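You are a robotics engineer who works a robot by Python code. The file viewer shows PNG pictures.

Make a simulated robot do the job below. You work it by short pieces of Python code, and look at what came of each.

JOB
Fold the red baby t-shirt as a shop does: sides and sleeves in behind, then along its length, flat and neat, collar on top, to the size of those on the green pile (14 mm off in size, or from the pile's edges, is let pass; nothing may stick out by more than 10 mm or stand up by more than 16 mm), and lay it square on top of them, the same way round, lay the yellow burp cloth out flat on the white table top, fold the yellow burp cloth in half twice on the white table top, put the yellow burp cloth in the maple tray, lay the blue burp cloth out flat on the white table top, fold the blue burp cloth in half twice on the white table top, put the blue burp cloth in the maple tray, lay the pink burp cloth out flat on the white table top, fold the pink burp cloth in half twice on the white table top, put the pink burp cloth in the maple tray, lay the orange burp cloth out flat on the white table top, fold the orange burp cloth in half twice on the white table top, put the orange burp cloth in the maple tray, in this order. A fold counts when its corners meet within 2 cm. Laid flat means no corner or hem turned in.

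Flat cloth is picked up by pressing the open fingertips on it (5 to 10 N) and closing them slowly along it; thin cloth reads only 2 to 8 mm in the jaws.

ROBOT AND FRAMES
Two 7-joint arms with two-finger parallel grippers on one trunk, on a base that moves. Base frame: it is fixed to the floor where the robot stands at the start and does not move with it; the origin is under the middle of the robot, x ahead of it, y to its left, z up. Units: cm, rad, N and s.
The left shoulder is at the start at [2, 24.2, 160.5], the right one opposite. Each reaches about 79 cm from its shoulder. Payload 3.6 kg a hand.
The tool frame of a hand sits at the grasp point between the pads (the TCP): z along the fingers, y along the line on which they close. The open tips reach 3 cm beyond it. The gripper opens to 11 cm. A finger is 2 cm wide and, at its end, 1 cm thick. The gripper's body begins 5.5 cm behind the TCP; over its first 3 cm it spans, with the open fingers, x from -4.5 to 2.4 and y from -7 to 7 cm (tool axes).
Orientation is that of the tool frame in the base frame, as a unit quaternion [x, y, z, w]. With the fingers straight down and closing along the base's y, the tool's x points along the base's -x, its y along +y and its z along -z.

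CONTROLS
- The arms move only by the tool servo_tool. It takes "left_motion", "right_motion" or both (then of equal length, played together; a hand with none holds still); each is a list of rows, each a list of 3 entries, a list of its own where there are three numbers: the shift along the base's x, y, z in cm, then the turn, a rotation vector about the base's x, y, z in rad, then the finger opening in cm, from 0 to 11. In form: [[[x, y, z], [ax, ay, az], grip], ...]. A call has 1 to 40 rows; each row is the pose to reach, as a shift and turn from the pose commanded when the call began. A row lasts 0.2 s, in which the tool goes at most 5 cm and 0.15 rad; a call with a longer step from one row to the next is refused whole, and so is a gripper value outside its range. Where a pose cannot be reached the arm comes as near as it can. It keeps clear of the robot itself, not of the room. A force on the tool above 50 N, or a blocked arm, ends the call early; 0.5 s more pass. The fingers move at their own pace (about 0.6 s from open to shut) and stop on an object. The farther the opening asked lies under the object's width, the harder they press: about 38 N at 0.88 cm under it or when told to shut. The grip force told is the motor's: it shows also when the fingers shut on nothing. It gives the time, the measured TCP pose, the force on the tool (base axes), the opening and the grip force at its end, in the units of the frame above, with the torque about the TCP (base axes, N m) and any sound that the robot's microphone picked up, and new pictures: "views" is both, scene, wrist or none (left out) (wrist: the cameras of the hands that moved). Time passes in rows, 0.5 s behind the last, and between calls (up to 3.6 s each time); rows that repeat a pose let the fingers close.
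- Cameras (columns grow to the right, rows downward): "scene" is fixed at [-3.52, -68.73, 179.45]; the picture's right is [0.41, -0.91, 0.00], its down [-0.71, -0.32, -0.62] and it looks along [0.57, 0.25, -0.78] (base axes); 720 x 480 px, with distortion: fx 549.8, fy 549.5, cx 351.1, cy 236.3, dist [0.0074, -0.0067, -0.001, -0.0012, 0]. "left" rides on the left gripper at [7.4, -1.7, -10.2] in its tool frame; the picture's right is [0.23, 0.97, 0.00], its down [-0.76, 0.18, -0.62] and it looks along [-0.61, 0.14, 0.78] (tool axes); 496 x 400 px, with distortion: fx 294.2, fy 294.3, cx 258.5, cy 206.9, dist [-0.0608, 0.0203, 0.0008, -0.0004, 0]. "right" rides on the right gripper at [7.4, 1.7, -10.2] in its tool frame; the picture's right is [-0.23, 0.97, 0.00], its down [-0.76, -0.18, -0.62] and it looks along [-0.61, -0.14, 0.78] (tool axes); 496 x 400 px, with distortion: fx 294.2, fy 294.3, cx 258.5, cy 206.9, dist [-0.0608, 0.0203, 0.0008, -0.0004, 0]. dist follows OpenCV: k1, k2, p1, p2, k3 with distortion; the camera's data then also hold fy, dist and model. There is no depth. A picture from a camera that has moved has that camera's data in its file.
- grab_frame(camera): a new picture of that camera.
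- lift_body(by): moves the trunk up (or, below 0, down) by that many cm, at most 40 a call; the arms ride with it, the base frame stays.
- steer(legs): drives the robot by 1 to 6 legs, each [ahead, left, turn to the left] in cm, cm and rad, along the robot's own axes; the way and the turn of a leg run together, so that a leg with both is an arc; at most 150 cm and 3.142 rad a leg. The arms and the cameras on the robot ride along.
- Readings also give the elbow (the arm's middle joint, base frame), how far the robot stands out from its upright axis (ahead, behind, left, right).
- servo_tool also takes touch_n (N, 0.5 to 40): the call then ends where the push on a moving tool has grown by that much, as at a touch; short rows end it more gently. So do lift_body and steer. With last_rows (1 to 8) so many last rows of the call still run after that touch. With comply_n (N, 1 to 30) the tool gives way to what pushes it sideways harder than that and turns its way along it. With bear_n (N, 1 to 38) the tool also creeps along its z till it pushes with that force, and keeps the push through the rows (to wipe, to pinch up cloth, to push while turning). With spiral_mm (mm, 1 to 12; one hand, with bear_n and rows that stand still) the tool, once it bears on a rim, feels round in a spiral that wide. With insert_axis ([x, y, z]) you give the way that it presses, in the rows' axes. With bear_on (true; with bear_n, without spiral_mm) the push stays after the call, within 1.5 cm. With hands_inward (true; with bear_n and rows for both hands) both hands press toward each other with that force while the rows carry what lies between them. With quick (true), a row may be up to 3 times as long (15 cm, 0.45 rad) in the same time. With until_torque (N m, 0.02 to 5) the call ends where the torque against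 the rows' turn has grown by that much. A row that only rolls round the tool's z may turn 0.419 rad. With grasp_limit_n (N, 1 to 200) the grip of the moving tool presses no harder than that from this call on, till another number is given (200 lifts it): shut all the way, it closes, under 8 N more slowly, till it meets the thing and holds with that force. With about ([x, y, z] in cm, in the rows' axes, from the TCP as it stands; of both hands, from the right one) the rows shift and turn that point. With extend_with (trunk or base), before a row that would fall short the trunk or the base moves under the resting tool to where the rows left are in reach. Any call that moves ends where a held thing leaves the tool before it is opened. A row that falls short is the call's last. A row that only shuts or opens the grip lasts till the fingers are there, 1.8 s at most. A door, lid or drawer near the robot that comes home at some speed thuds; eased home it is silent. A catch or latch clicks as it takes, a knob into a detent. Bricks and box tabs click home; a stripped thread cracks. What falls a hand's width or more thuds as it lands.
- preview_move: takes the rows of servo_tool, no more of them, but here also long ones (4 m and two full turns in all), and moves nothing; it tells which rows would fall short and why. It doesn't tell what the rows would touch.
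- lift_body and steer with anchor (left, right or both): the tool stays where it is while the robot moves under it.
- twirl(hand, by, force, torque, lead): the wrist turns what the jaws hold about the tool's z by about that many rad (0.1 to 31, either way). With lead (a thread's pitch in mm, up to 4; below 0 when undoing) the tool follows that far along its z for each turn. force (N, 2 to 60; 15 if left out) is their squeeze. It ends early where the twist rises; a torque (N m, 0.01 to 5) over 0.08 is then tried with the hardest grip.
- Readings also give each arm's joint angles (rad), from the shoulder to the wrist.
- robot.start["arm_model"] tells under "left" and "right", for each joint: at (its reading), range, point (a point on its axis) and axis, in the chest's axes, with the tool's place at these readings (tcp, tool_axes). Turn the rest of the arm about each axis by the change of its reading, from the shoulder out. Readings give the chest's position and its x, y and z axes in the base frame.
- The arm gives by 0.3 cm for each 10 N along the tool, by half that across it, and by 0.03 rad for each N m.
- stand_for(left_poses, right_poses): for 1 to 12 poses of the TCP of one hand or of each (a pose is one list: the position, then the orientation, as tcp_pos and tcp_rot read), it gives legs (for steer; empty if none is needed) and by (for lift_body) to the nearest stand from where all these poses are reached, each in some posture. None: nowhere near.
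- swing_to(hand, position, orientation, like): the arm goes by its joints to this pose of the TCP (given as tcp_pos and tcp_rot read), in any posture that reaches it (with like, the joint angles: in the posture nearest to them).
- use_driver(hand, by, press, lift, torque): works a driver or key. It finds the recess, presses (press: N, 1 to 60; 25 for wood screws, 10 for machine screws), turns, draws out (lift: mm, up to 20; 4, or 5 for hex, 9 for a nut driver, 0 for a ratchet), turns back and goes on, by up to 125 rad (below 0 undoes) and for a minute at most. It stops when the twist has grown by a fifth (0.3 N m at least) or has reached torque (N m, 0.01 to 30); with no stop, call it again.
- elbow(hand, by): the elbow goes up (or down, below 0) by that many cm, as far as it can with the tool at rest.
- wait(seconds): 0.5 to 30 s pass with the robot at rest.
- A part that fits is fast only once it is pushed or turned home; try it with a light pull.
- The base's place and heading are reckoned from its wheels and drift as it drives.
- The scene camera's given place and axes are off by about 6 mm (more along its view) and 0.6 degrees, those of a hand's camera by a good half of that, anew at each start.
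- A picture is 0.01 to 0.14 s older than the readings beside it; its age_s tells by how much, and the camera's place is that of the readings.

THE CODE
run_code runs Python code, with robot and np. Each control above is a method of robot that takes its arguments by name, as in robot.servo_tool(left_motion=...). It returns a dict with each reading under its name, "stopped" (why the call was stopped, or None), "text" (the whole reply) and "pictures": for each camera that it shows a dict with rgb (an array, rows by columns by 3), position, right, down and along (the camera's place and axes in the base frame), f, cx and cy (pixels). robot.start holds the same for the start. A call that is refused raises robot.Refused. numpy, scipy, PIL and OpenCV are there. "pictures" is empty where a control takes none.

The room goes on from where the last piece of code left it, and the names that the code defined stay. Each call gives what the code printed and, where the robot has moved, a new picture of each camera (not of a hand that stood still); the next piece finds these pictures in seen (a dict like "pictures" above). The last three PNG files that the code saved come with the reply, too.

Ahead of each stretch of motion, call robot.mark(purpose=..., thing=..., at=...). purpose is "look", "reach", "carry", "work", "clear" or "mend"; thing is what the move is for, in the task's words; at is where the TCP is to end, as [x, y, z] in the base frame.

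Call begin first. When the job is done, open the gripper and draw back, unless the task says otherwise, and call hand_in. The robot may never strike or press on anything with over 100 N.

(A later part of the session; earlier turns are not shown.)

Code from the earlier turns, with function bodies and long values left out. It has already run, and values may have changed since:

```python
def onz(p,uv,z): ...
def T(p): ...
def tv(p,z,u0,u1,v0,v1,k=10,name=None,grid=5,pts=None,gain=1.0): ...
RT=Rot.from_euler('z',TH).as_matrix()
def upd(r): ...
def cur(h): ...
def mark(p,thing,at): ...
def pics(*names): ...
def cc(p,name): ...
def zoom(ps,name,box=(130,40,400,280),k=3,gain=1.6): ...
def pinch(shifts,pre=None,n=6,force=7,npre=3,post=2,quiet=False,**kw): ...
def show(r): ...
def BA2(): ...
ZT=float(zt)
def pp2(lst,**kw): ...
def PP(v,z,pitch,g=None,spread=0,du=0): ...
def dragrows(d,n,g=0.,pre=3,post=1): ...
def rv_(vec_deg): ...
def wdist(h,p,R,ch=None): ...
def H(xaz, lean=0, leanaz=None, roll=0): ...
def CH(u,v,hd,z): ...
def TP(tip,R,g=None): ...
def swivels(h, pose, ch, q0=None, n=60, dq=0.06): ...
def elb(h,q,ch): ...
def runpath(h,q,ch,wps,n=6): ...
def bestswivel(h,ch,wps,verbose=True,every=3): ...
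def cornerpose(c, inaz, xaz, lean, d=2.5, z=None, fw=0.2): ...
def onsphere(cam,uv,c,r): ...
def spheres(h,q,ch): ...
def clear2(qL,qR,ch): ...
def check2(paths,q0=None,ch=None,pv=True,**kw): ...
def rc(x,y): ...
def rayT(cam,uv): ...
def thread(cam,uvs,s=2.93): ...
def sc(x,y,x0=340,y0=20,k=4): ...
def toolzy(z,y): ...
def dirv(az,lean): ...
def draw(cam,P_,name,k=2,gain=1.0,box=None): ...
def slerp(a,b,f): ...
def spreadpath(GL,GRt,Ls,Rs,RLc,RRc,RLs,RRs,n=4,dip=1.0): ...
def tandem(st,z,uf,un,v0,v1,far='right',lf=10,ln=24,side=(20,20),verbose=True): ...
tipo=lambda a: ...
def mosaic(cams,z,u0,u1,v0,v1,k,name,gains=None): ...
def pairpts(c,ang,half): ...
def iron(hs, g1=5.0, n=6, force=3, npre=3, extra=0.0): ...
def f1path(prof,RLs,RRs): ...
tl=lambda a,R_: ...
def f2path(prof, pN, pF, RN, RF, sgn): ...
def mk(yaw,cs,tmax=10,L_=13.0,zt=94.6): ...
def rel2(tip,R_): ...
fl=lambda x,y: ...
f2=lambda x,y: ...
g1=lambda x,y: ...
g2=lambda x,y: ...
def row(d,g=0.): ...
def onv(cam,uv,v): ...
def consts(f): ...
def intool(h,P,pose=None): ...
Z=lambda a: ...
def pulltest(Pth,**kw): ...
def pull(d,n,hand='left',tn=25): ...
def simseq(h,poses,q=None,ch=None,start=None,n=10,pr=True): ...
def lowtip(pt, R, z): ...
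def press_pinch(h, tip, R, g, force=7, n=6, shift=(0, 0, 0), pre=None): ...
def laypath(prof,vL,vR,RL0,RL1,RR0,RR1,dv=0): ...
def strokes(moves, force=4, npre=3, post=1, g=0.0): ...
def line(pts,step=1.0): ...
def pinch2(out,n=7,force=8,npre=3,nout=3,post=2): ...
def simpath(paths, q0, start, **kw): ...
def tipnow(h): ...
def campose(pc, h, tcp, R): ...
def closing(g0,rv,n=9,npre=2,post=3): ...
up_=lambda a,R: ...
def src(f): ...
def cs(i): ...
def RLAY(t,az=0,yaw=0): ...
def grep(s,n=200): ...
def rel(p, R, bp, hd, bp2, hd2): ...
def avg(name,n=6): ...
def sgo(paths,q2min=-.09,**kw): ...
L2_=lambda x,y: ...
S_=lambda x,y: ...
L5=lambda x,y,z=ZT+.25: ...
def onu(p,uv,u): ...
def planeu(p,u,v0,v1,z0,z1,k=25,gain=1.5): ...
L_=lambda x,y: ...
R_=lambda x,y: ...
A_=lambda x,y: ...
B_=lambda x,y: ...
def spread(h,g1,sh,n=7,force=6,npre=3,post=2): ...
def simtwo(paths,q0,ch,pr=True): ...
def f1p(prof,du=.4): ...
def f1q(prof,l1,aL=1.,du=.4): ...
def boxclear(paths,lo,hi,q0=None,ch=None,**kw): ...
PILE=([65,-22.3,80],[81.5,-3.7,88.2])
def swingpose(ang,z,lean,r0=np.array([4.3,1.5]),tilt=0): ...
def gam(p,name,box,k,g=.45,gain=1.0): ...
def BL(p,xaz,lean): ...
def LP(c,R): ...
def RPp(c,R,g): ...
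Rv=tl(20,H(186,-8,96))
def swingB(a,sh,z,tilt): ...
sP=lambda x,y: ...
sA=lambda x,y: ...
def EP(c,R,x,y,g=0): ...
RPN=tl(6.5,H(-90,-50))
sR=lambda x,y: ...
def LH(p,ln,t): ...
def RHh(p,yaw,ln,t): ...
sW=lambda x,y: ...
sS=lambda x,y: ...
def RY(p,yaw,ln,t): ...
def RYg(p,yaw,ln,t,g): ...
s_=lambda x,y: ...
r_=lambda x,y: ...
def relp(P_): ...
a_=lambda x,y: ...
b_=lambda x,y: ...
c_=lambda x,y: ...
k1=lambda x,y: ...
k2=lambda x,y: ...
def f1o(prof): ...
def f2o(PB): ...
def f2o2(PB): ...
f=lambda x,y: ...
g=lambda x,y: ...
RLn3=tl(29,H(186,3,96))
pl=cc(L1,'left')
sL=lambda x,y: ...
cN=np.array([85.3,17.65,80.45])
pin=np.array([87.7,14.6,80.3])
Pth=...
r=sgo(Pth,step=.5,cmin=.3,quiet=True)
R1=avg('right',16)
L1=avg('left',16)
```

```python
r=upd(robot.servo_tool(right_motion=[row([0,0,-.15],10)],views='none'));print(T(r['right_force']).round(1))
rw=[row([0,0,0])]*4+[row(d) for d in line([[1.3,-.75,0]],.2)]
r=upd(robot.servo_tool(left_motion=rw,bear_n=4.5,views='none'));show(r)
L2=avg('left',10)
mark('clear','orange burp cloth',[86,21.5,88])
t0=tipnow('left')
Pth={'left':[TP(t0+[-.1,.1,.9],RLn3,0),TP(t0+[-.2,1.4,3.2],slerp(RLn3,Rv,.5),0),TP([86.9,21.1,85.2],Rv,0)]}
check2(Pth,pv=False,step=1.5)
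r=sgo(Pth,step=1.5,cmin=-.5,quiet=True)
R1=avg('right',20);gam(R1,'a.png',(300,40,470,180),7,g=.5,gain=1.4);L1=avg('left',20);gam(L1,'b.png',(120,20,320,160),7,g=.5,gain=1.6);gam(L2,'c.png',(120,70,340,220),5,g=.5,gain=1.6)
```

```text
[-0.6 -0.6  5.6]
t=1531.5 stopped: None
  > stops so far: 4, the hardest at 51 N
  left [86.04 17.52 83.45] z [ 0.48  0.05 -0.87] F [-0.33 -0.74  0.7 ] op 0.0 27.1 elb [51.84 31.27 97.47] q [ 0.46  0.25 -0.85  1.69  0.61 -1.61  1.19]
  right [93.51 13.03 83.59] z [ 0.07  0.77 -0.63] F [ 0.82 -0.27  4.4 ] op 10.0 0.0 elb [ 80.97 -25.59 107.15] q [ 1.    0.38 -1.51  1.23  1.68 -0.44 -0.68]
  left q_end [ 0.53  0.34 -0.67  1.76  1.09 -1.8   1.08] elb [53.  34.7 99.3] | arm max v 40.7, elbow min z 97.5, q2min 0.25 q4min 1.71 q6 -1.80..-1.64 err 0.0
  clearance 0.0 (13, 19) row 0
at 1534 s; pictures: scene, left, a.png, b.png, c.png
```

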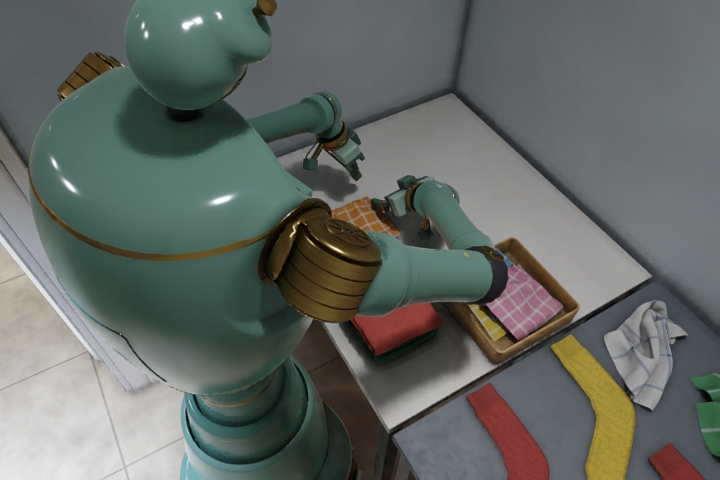

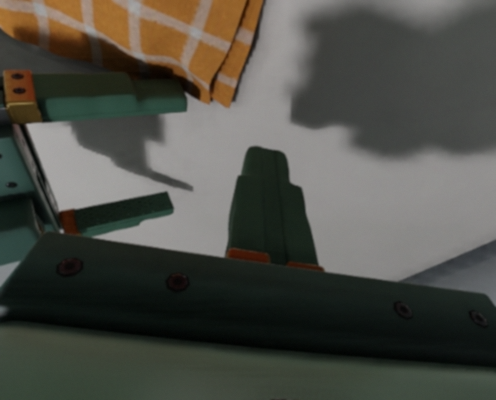

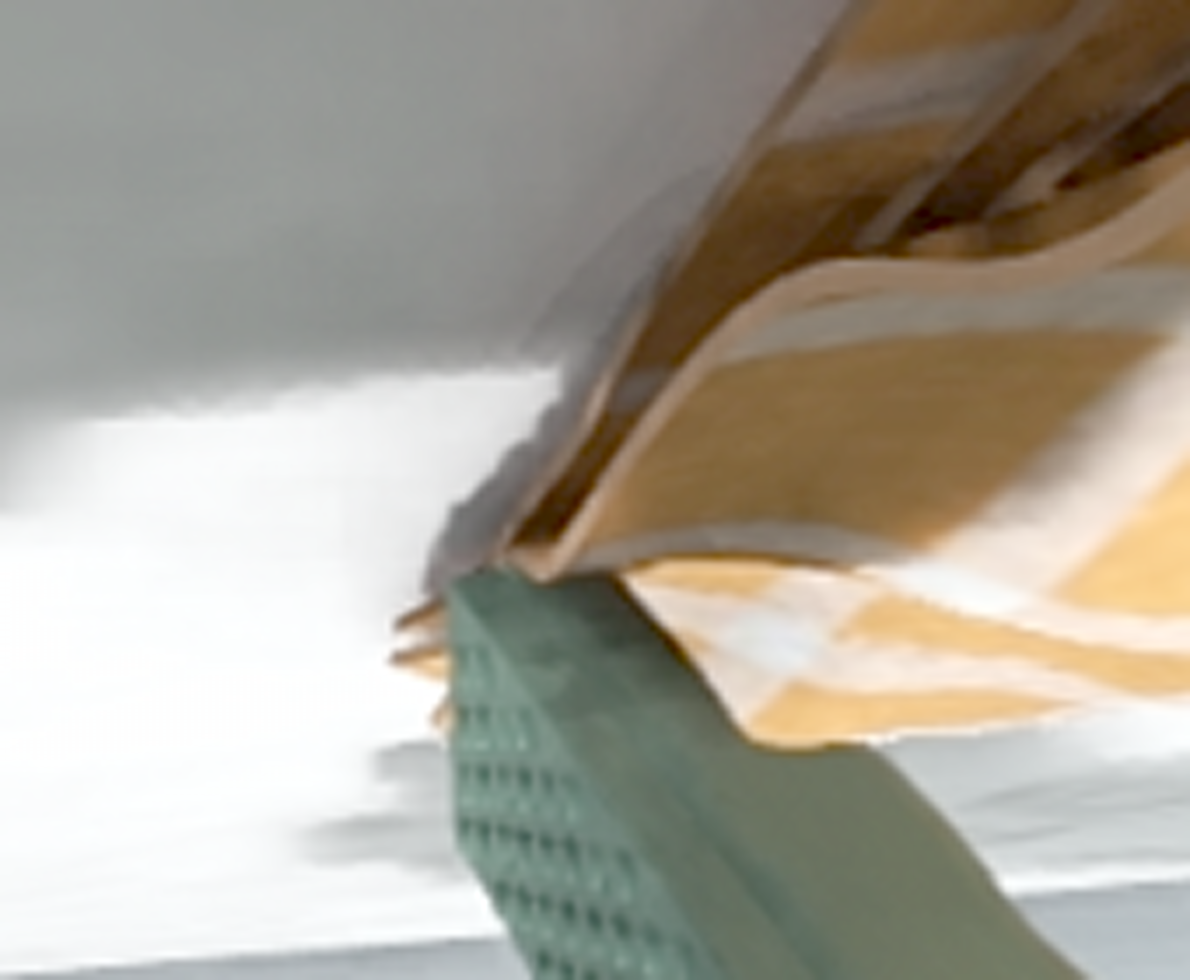

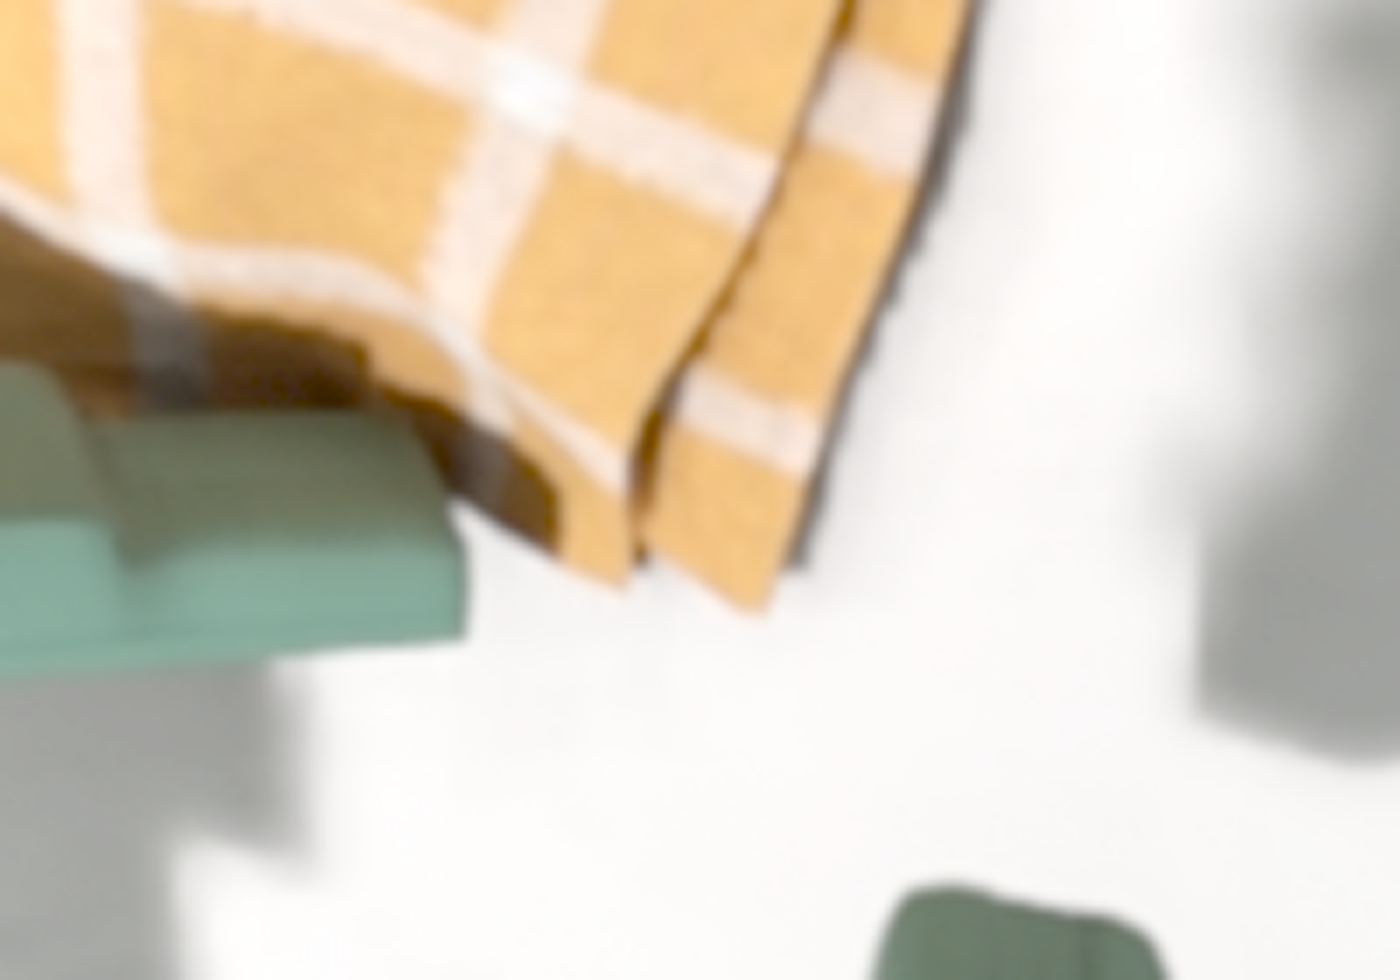

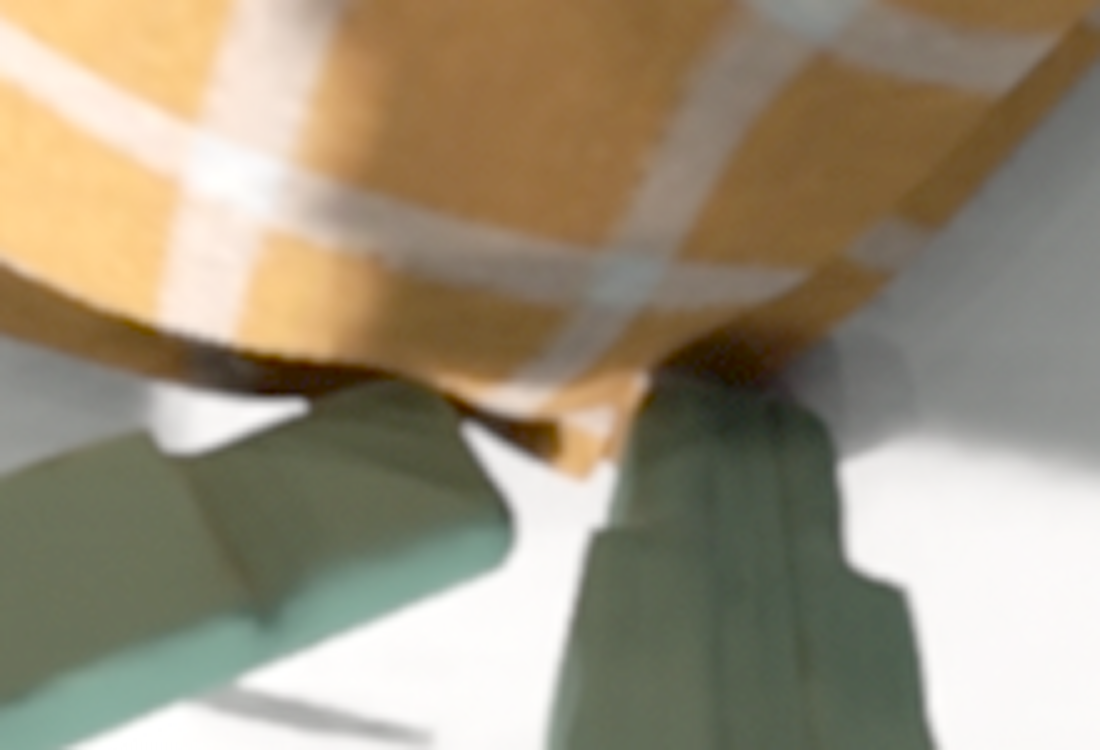

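```python
mark('reach','orange burp cloth',[81.5,5,88])
t0=tipnow('right');RR_=cur('right')[1]
RG=tl(4,H(0,-4,90))
print(RT.T@RG.as_matrix())
Pth={'right':[TP(t0+[.35,-.2,1.2],RR_,10),TP(t0+[.6,-2.5,3.6],slerp(RR_,RG,.2),10),TP([88,8.5,87.5],slerp(RR_,RG,.6),7),TP([81.5,5.2,86.3],RG,4.4)]}
check2(Pth,pv=False,step=[.8,2,2.5,2.5],astep=.13);print(boxclear(Pth,*PILE,step=1.5))
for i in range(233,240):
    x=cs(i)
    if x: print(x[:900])
```

```text
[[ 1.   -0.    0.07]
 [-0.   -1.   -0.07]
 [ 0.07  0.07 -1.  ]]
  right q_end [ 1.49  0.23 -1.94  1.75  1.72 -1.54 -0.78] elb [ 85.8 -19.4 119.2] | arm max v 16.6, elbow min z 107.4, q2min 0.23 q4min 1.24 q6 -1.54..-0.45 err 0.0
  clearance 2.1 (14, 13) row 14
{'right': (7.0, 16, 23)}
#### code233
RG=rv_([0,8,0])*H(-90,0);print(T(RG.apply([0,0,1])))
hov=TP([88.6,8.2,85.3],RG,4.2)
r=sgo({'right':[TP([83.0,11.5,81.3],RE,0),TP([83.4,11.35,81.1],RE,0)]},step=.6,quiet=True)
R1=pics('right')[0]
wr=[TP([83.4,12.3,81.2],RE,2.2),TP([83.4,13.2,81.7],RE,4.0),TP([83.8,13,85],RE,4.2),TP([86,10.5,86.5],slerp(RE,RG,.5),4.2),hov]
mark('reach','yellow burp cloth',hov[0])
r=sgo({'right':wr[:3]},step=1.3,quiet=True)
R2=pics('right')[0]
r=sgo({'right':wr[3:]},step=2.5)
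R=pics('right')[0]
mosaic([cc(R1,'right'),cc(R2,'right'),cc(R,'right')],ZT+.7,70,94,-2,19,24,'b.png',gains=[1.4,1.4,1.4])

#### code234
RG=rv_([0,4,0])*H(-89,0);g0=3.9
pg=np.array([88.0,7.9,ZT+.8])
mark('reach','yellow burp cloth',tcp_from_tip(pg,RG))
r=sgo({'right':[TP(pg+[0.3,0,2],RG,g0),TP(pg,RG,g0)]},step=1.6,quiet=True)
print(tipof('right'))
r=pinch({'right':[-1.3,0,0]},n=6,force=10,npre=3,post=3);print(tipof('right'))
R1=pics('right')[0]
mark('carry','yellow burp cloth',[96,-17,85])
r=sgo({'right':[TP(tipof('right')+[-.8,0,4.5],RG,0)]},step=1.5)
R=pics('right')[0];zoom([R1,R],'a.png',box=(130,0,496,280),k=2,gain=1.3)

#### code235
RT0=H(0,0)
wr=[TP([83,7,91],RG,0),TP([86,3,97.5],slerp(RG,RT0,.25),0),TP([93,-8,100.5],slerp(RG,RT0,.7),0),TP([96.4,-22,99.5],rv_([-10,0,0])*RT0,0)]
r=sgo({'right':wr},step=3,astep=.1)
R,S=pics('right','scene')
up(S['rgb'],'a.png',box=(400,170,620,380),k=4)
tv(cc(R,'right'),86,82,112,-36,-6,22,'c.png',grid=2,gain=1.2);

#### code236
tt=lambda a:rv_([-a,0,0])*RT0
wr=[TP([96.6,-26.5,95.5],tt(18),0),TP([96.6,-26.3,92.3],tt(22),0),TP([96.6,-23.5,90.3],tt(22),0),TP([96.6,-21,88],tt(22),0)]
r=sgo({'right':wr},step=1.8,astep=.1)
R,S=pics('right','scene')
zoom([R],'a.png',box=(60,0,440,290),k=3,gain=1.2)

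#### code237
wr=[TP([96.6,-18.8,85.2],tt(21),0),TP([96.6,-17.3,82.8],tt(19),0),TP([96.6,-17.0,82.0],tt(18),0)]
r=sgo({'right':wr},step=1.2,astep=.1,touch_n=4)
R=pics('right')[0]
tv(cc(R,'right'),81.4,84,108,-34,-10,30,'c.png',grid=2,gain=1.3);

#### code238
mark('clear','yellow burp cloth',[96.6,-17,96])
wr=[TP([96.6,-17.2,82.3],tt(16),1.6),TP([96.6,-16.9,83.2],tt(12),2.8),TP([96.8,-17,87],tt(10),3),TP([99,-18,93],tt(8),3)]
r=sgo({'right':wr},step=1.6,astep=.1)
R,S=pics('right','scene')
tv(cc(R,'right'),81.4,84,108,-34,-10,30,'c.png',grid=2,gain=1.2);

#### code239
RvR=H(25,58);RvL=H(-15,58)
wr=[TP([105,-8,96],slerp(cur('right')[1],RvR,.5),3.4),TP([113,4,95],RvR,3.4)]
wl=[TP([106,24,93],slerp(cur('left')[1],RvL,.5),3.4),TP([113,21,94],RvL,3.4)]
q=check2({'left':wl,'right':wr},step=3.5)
at 1534 s; pictures: none, as the robot has not moved
```

```python
r=sgo(Pth,step=[.8,2,2.5,2.5],astep=.13,cmin=.5)
S1,L1,R1=avg('scene',10),avg('left',16),avg('right',16)
gam(L1,'a.png',(120,20,320,160),7,g=.5,gain=1.6)
mosaic([cc(S1,'scene'),cc(L1,'left'),cc(R1,'right')],ZT+1,70,94,0,24,26,'m.png',gains=[1.5,1.6,1.3])
zoom([S1],'c.png',box=(420,220,600,380),k=6,gain=1.5)
```

```text
t=1538.2 stopped: None
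  > stops so far: 4, the hardest at 51 N
  left [86.13 21.58 87.76] z [ 0.35 -0.14 -0.93] F [0.24 0.18 0.7 ] op 0.0 28.0 elb [53.21 34.77 99.11] q [ 0.53  0.33 -0.67  1.74  1.09 -1.79  1.07]
  right [81.16  5.52 89.12] z [ 0.08 -0.06 -1.  ] F [-0.28 -0.46 -0.1 ] op 4.37 0.1 elb [ 85.53 -19.4  119.16] q [ 1.49  0.23 -1.94  1.75  1.71 -1.54 -0.79]
at 1538 s; pictures: scene, right, a.png, m.png, c.png
```

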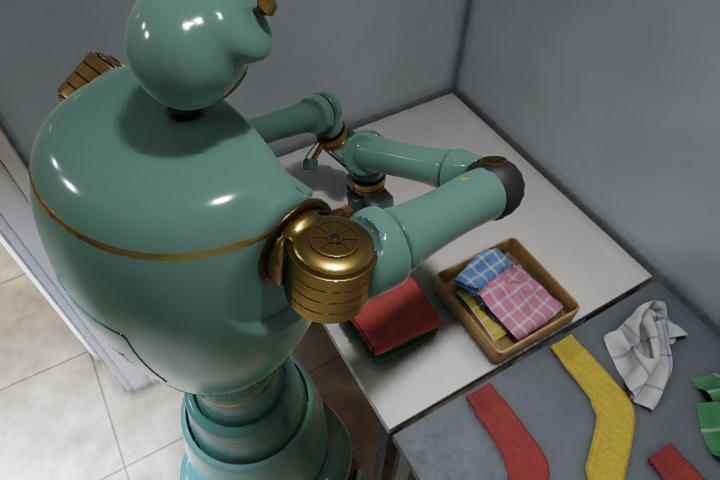

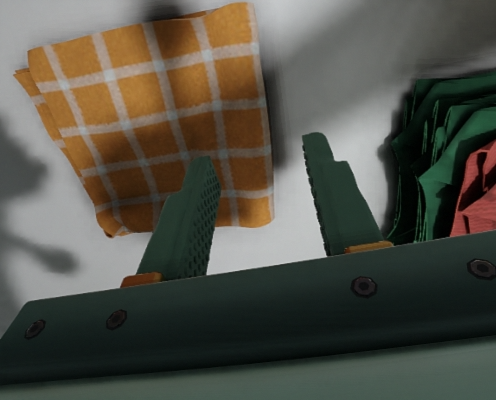

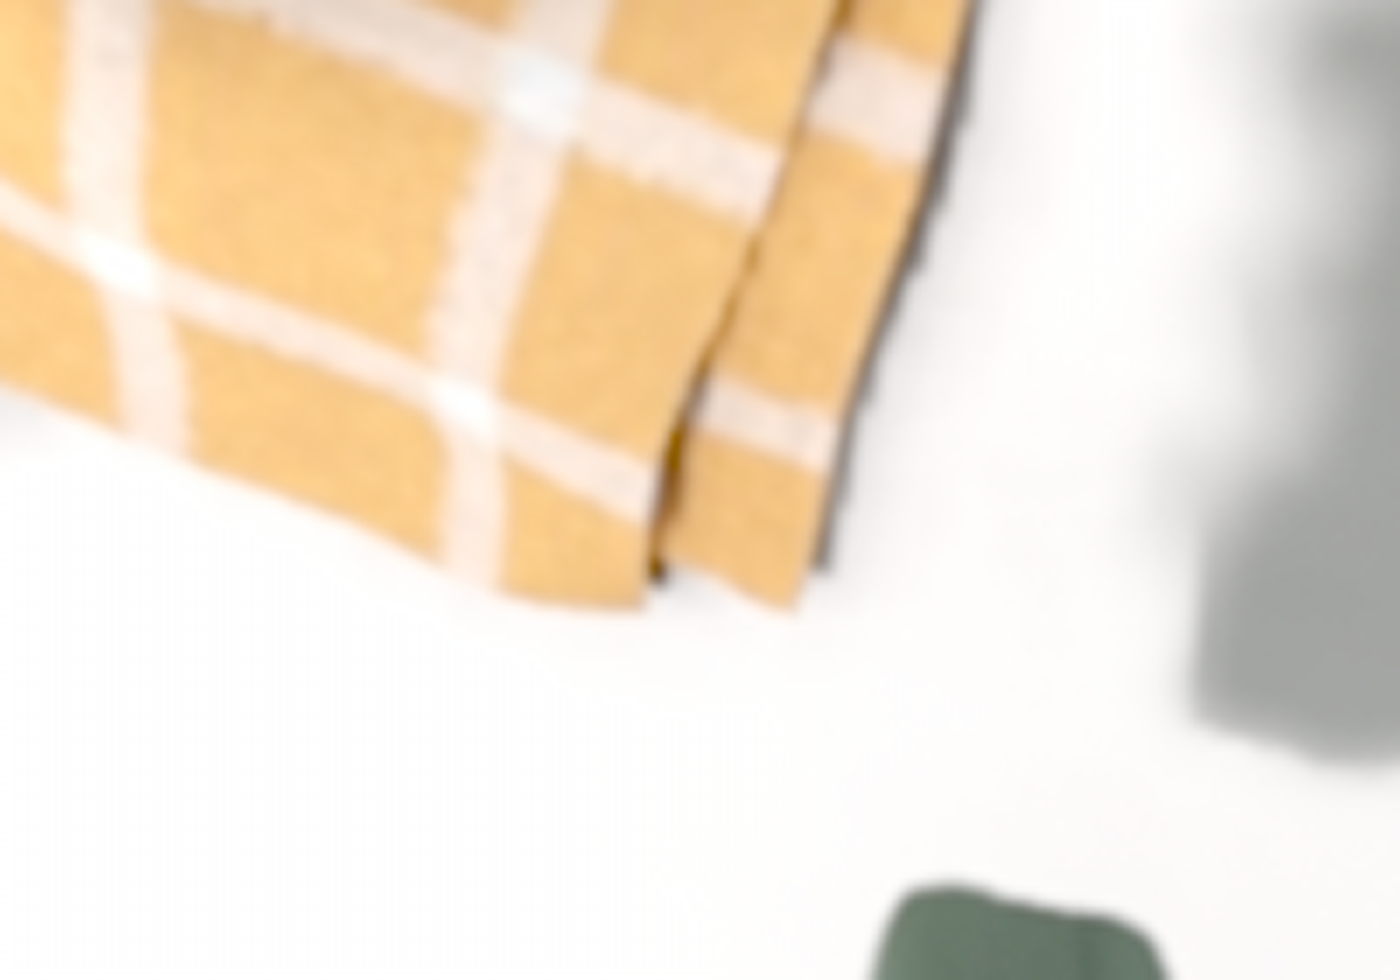

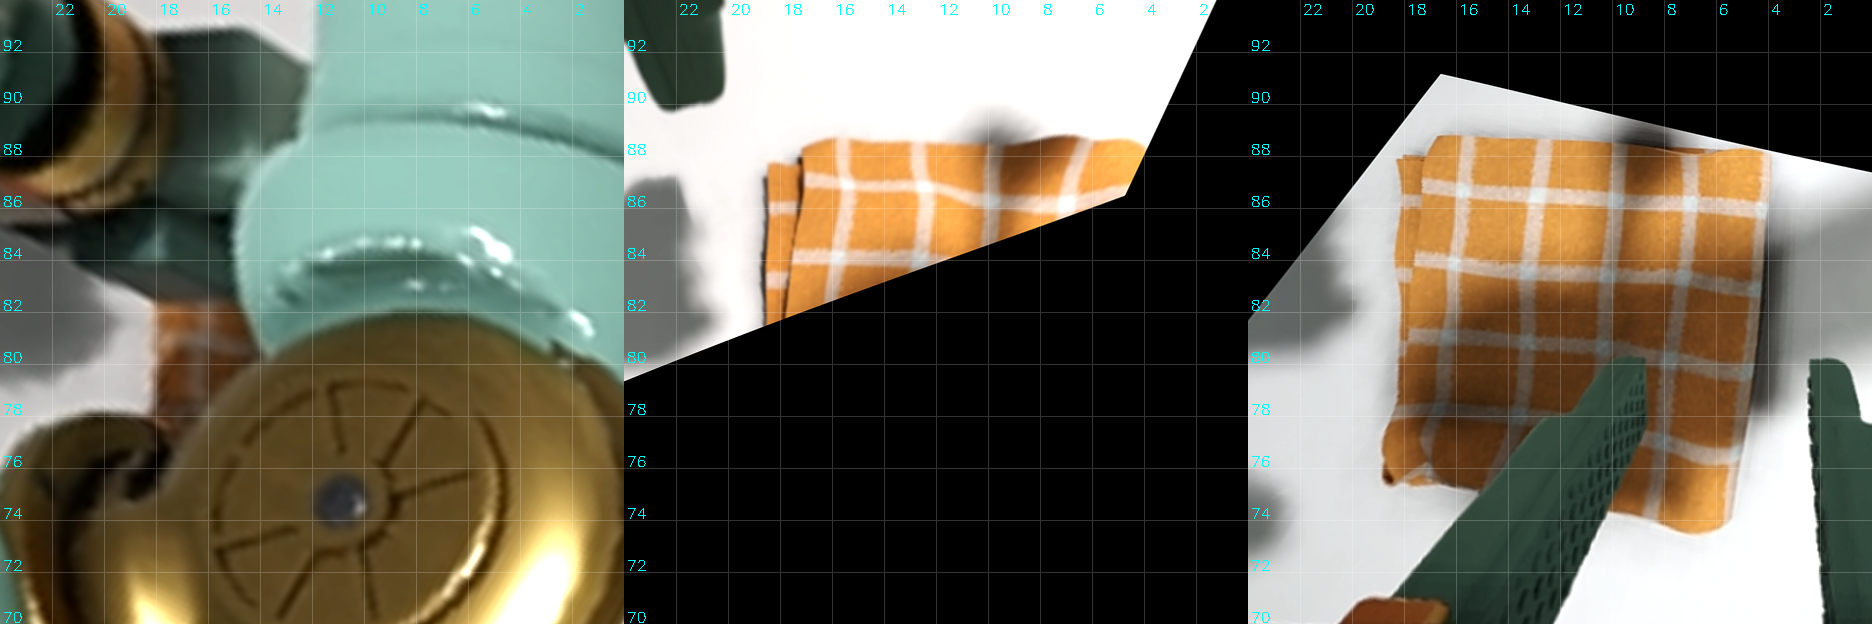

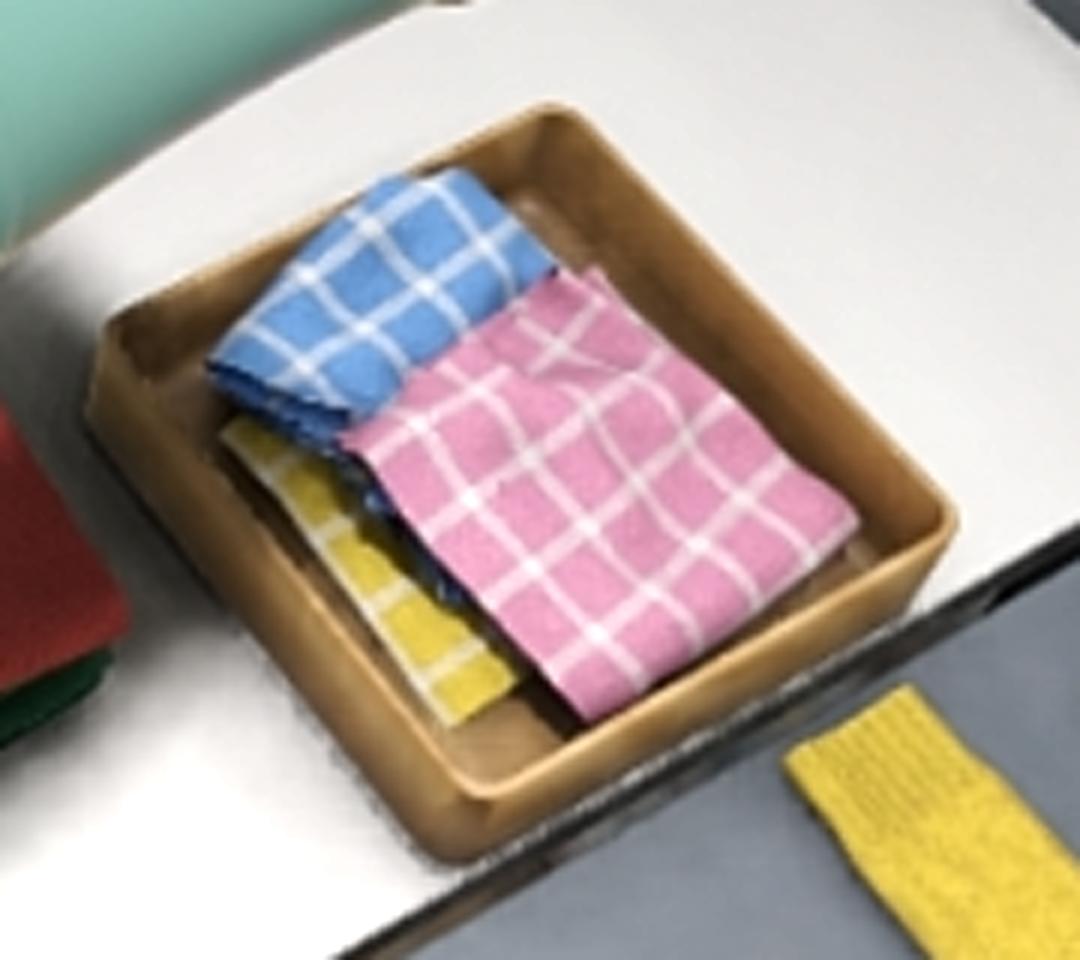

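```python
pr,pl,ps=cc(R1,'right'),cc(L1,'left'),cc(S1,'scene')
gam(R1,'a.png',(0,30,90,120),11,g=.7)
tv(ps,86,84,109,-35,-9,36,'b.png',grid=2,gain=1.5)
for n_,uv,z in[('nose far',(253,6),81),('nose mid',(268,110),81),('nose near',(273,215),81)]: print(n_,T(onz(pr,uv,z)).round(2))
sL=lambda x,y:(120+x/7-.5,20+y/7-.5)
for n_,uv,z in[('top',sL(645,608),80.7),('2nd',sL(795,610),80.6)]: print(n_,T(onz(pl,uv,z)).round(2))
```

```text
nose far [87.9   3.89 81.  ]
nose mid [82.3   4.22 81.  ]
nose near [74.34  5.44 81.  ]
top [88.45 17.13 80.7 ]
2nd [87.94 18.41 80.6 ]
at 1538 s; pictures: a.png, b.png
```

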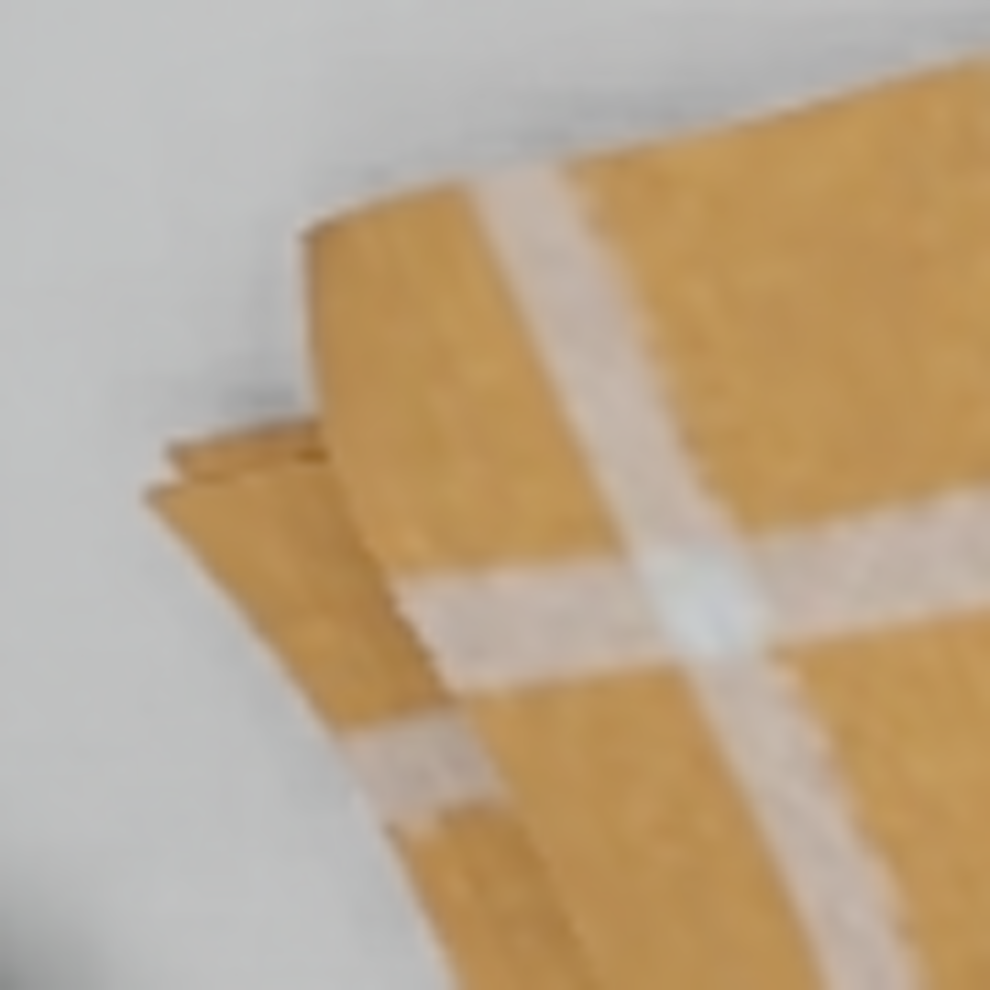

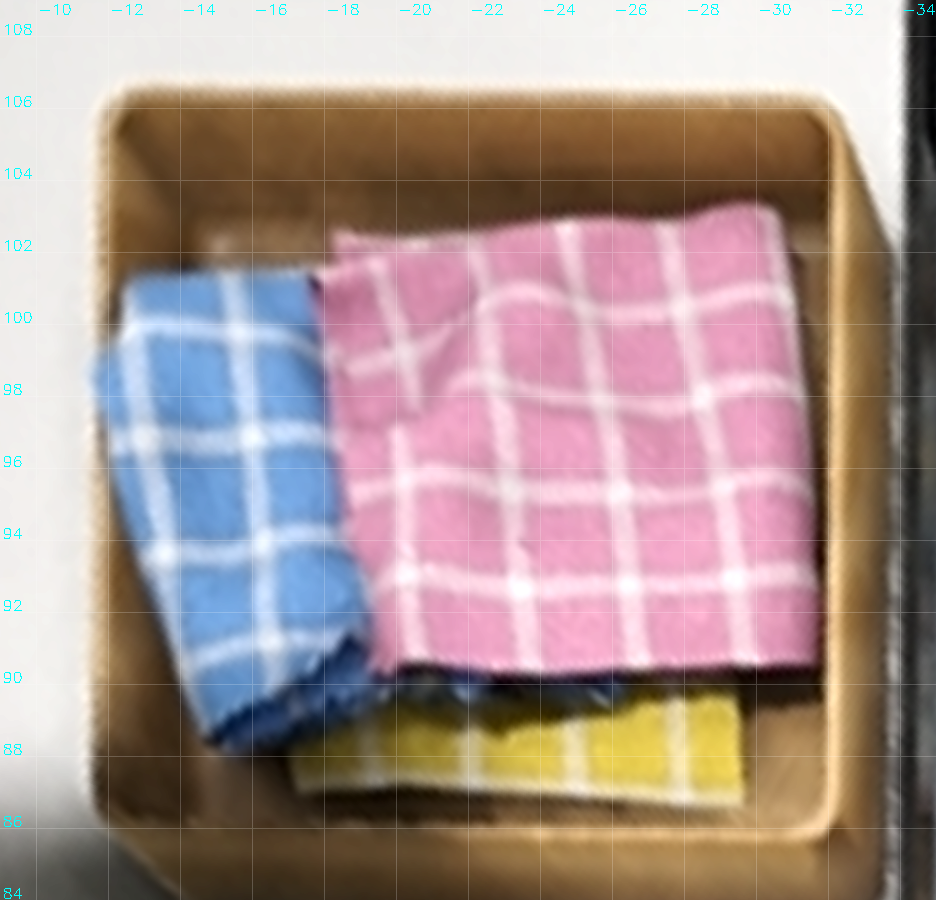

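```python
RG=tl(3,H(-6,-4,84))
def RO_(p,ln,t=3,yaw=-4): return TP(p,tl(t,H(yaw,ln,yaw+90)),0)
g0=TP([81.4,5.5,80.85],RG,4.4)
lift=[RO_([81.6,7.9,83],-2,3,-6),RO_([81.6,9.5,87],3,3,-6),RO_([81.8,11,92],6,4,-6),RO_([84,9,98.5],8,5,-5),RO_([90,-3,101],14,6),RO_([96,-17.5,100],21,7,-3)]
lay=[RO_([96,-19,96.8],22,7,-3),RO_([96,-21.8,94.8],22,7,-3),RO_([96,-24.3,92.5],21,7,-3),RO_([96,-26.3,89.7],18,7,-3),RO_([96,-27.6,87.0],12,7,-3)]
simseq('right',[g0]+lift+lay)
Pth={'right':[g0]+lift};check2(Pth,pv=True,step=2.5);print(boxclear(Pth,*PILE,step=1.5))
```

```text
   r [81.3  5.7 83.8] q [ 1.37  0.2  -1.96  1.61  1.63 -1.46 -0.76] elb [ 85. -19. 115.] maxv 13.9 marg 0.60 q4min 1.61 err 0.0
   r [81.5  8.  86. ] q [ 1.4   0.16 -1.93  1.6   1.66 -1.47 -0.76] elb [ 85. -18. 116.] maxv 16.0 marg 0.57 q4min 1.60 err 0.0
   r [81.4  9.3 90. ] q [ 1.46  0.2  -1.88  1.7   1.66 -1.46 -0.73] elb [ 85. -18. 118.] maxv 16.7 marg 0.57 q4min 1.61 err 0.0
   r [81.6 10.7 95. ] q [ 1.55  0.21 -1.83  1.77  1.72 -1.48 -0.69] elb [ 86. -19. 121.] maxv 17.6 marg 0.60 q4min 1.71 err 0.0
   r [ 83.7   8.6 101.5] q [ 1.68  0.33 -1.76  1.88  1.84 -1.53 -0.73] elb [ 87. -22. 125.] maxv 17.4 marg 0.62 q4min 1.78 err 0.0
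   r [ 89.6  -3.7 103.9] q [ 1.66  0.81 -1.68  2.07  1.82 -1.45 -1.08] elb [ 84. -37. 125.] maxv 13.9 marg 0.44 q4min 1.91 err 0.0
   r [ 95.6 -18.6 102.8] q [ 1.54  1.26 -1.6   1.97  1.92 -1.26 -1.78] elb [ 75. -48. 124.] maxv 0.4 marg 0.43 q4min 1.97 err 0.0
   r [ 95.6 -20.1  99.6] q [ 1.47  1.29 -1.62  1.94  1.87 -1.15 -1.89] elb [ 75. -49. 123.] maxv -14.1 marg 0.54 q4min 1.94 err 0.0
   r [ 95.6 -22.9  97.6] q [ 1.42  1.34 -1.63  1.91  1.88 -1.09 -2.01] elb [ 73. -50. 123.] maxv -16.0 marg 0.57 q4min 1.91 err 0.0
   r [ 95.6 -25.4  95.3] q [ 1.37  1.37 -1.65  1.86  1.87 -1.03 -2.11] elb [ 73. -50. 123.] maxv -18.7 marg 0.61 q4min 1.86 err 0.0
   r [ 95.6 -27.2  92.5] q [ 1.33  1.36 -1.68  1.82  1.81 -1.   -2.13] elb [ 73. -50. 122.] maxv -20.9 marg 0.65 q4min 1.82 err 0.0
   r [ 95.6 -28.2  89.9] q [ 1.31  1.31 -1.72  1.79  1.7  -1.03 -2.03] elb [ 74. -49. 121.] maxv -22.2 marg 0.70 q4min 1.79 err 0.0
24 rows: every row is in reach
  right q_end [ 1.54  1.26 -1.59  1.97  1.92 -1.26 -1.78] elb [ 75.4 -48.1 123.9] | arm max v 17.6, elbow min z 115.4, q2min 0.17 q4min 1.60 q6 -1.53..-1.26 err 0.0
  clearance -0.5 (14, 14) row 4
{'right': (3.5, 3, 20)}
at 1538 s; pictures: scene
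```

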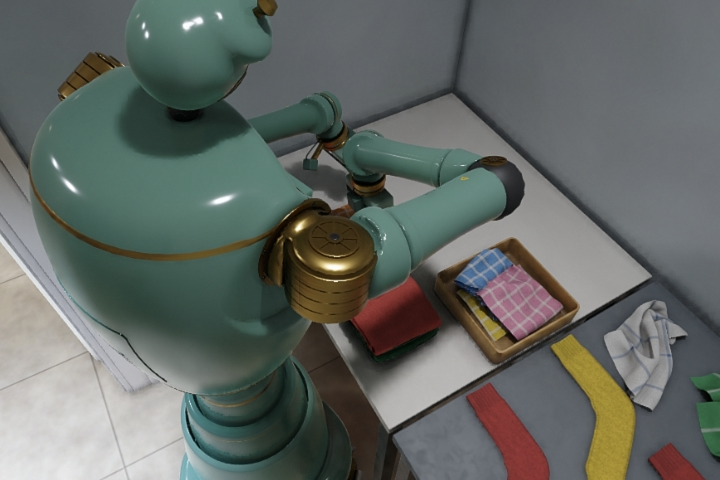

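```python
for tipL,RL_ in(([85,26,90],H(190,20,0)),([88,27,90],H(185,20,10)),([88,26,91],Rv),([82,26,90],H(190,22,20))):
    Pth={'left':[TP(tipL,RL_,4)],'right':[g0]}
    print(tipL);check2(Pth,pv=False,step=2)
```

```text
[85, 26, 90]
  left q_end [ 0.56  0.41 -0.62  1.92  1.21 -2.1   1.34] elb [ 52.8  37.2 100.4] | arm max v 43.2, elbow min z 99.3, q2min 0.34 q4min 1.76 q6 -2.10..-1.82 err 0.0
  right q_end [ 1.37  0.2  -1.96  1.61  1.63 -1.46 -0.76] elb [ 84.6 -18.7 115.4] | arm max v 13.9, elbow min z 115.4, q2min 0.20 q4min 1.61 q6 -1.53..-1.46 err 0.0
  clearance 2.4 (14, 14) row 0
[88, 27, 90]
  left q_end [ 0.65  0.37 -0.66  1.79  1.17 -2.09  1.22] elb [ 55.4  36.6 101.4] | arm max v 42.6, elbow min z 99.4, q2min 0.33 q4min 1.75 q6 -2.09..-1.82 err 0.0
  right q_end [ 1.37  0.2  -1.96  1.61  1.63 -1.46 -0.76] elb [ 84.6 -18.7 115.4] | arm max v 13.9, elbow min z 115.4, q2min 0.20 q4min 1.61 q6 -1.53..-1.46 err 0.0
  clearance 2.5 (14, 14) row 0
[88, 26, 91]
  left q_end [ 0.63  0.42 -0.58  1.8   1.31 -1.96  1.11] elb [ 54.4  37.9 101.7] | arm max v 43.9, elbow min z 99.4, q2min 0.34 q4min 1.75 q6 -1.96..-1.81 err 0.0
  right q_end [ 1.37  0.2  -1.96  1.61  1.63 -1.46 -0.76] elb [ 84.6 -18.7 115.4] | arm max v 13.9, elbow min z 115.4, q2min 0.20 q4min 1.61 q6 -1.53..-1.46 err 0.0
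  clearance 2.6 (14, 14) row 0
[82, 26, 90]
  left q_end [ 0.49  0.41 -0.67  2.05  1.14 -2.26  1.47] elb [51.1 36.6 99.4] | arm max v 42.6, elbow min z 99.2, q2min 0.34 q4min 1.77 q6 -2.26..-1.82 err 0.0
  right q_end [ 1.37  0.2  -1.96  1.61  1.63 -1.46 -0.76] elb [ 84.6 -18.7 115.4] | arm max v 13.9, elbow min z 115.4, q2min 0.20 q4min 1.61 q6 -1.53..-1.46 err 0.0
  clearance 2.2 (14, 14) row 0
at 1538 s; pictures: none, as the robot has not moved
```

```python
for tipL,RL_ in(([88,28,87],H(205,18,30)),([90,28,87],H(210,18,20)),([89,29,88],H(200,22,45)),([92,28,87],H(215,20,25))):
    Pth={'left':[TP(tipL,RL_,4)],'right':[g0]}
    print(tipL);check2(Pth,pv=False,step=2)
```

```text
[88, 28, 87]
  left q_end [ 0.61  0.28 -0.63  1.68  1.04 -2.14  1.51] elb [ 55.8  33.9 100.2] | arm max v 40.6, elbow min z 99.3, q2min 0.28 q4min 1.68 q6 -2.14..-1.82 err 0.0
  right q_end [ 1.37  0.2  -1.96  1.61  1.63 -1.46 -0.76] elb [ 84.6 -18.7 115.4] | arm max v 13.9, elbow min z 115.4, q2min 0.20 q4min 1.61 q6 -1.53..-1.46 err 0.0
  clearance 2.6 (14, 14) row 0
[90, 28, 87]
  left q_end [ 0.64  0.26 -0.6   1.61  1.02 -2.05  1.5 ] elb [ 56.7  33.5 100.6] | arm max v 40.6, elbow min z 99.3, q2min 0.26 q4min 1.61 q6 -2.05..-1.81 err 0.0
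  right q_end [ 1.37  0.2  -1.96  1.61  1.63 -1.46 -0.76] elb [ 84.6 -18.7 115.4] | arm max v 13.9, elbow min z 115.4, q2min 0.20 q4min 1.61 q6 -1.53..-1.46 err 0.0
  clearance 2.7 (14, 14) row 0
[89, 29, 88]
  left q_end [ 0.66  0.26 -0.68  1.64  0.98 -2.21  1.46] elb [ 57.2  33.5 100.9] | arm max v 40.6, elbow min z 99.4, q2min 0.26 q4min 1.64 q6 -2.21..-1.83 err 0.0
  right q_end [ 1.37  0.2  -1.96  1.61  1.63 -1.46 -0.76] elb [ 84.6 -18.7 115.4] | arm max v 13.9, elbow min z 115.4, q2min 0.20 q4min 1.61 q6 -1.53..-1.46 err 0.0
  clearance 2.6 (14, 14) row 0
[92, 28, 87]
  left q_end [ 0.67  0.2  -0.6   1.53  0.92 -2.    1.54] elb [ 58.   32.3 100.9] | arm max v 40.5, elbow min z 99.3, q2min 0.20 q4min 1.53 q6 -2.00..-1.81 err 0.0
  right q_end [ 1.37  0.2  -1.96  1.61  1.63 -1.46 -0.76] elb [ 84.6 -18.7 115.4] | arm max v 13.9, elbow min z 115.4, q2min 0.20 q4min 1.61 q6 -1.53..-1.46 err 0.0
  clearance 2.7 (14, 14) row 0
at 1538 s; pictures: none, as the robot has not moved
```

```python
mark('reach','orange burp cloth',g0[0])
Pth={'left':[TP([88,25.5,87],slerp(cur('left')[1],H(200,22,45),.6),3),TP([89,29,88],H(200,22,45),5)],'right':[TP([81.4,5.4,82.8],RG,4.4),g0]}
r=sgo(Pth,step=[2,1.5],cmin=1,quiet=True)
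R2=pics('right')[0]
r=pinch({'right':[.19,1.8,0]},force=9,n=7)
mark('carry','orange burp cloth',[95.6,-28.2,89.9])
r=sgo({'right':lift[:2]},step=1.2,cmin=1)
L1,R1=avg('left',8),avg('right',8);zoom([R2,R1],'a.png',box=(20,0,400,290),k=2.4,gain=1.5)
```

```text
t=1543.1 stopped: None
  > stops so far: 4, the hardest at 51 N
  left [88.04 28.11 90.97] z [ 0.27  0.27 -0.93] F [-0.08  0.44  0.  ] op 5.01 0.0 elb [ 56.79  32.98 101.05] q [ 0.65  0.26 -0.68  1.66  0.98 -2.21  1.46]
  right [81.5   7.38 83.51] z [ 0.04 -0.07 -1.  ] F [ 0.08 -2.3   9.6 ] op 0.32 38.3 elb [ 83.98 -17.26 114.83] q [ 1.35  0.14 -1.95  1.52  1.65 -1.46 -0.8 ]
t=1545.1 stopped: None
  > stops so far: 4, the hardest at 51 N
  left [88.08 28.14 90.94] z [ 0.27  0.26 -0.93] F [0.94 0.07 0.8 ] op 5.01 0.1 elb [ 56.79  32.98 101.05] q [ 0.65  0.26 -0.68  1.66  0.98 -2.21  1.46]
  right [81.52  9.3  89.71] z [ 0.06  0.05 -1.  ] F [-1.48  0.15  0.1 ] op 0.21 34.9 elb [ 85.2  -18.55 118.16] q [ 1.45  0.2  -1.87  1.69  1.66 -1.46 -0.74]
at 1545 s; pictures: scene, right, left, a.png
```

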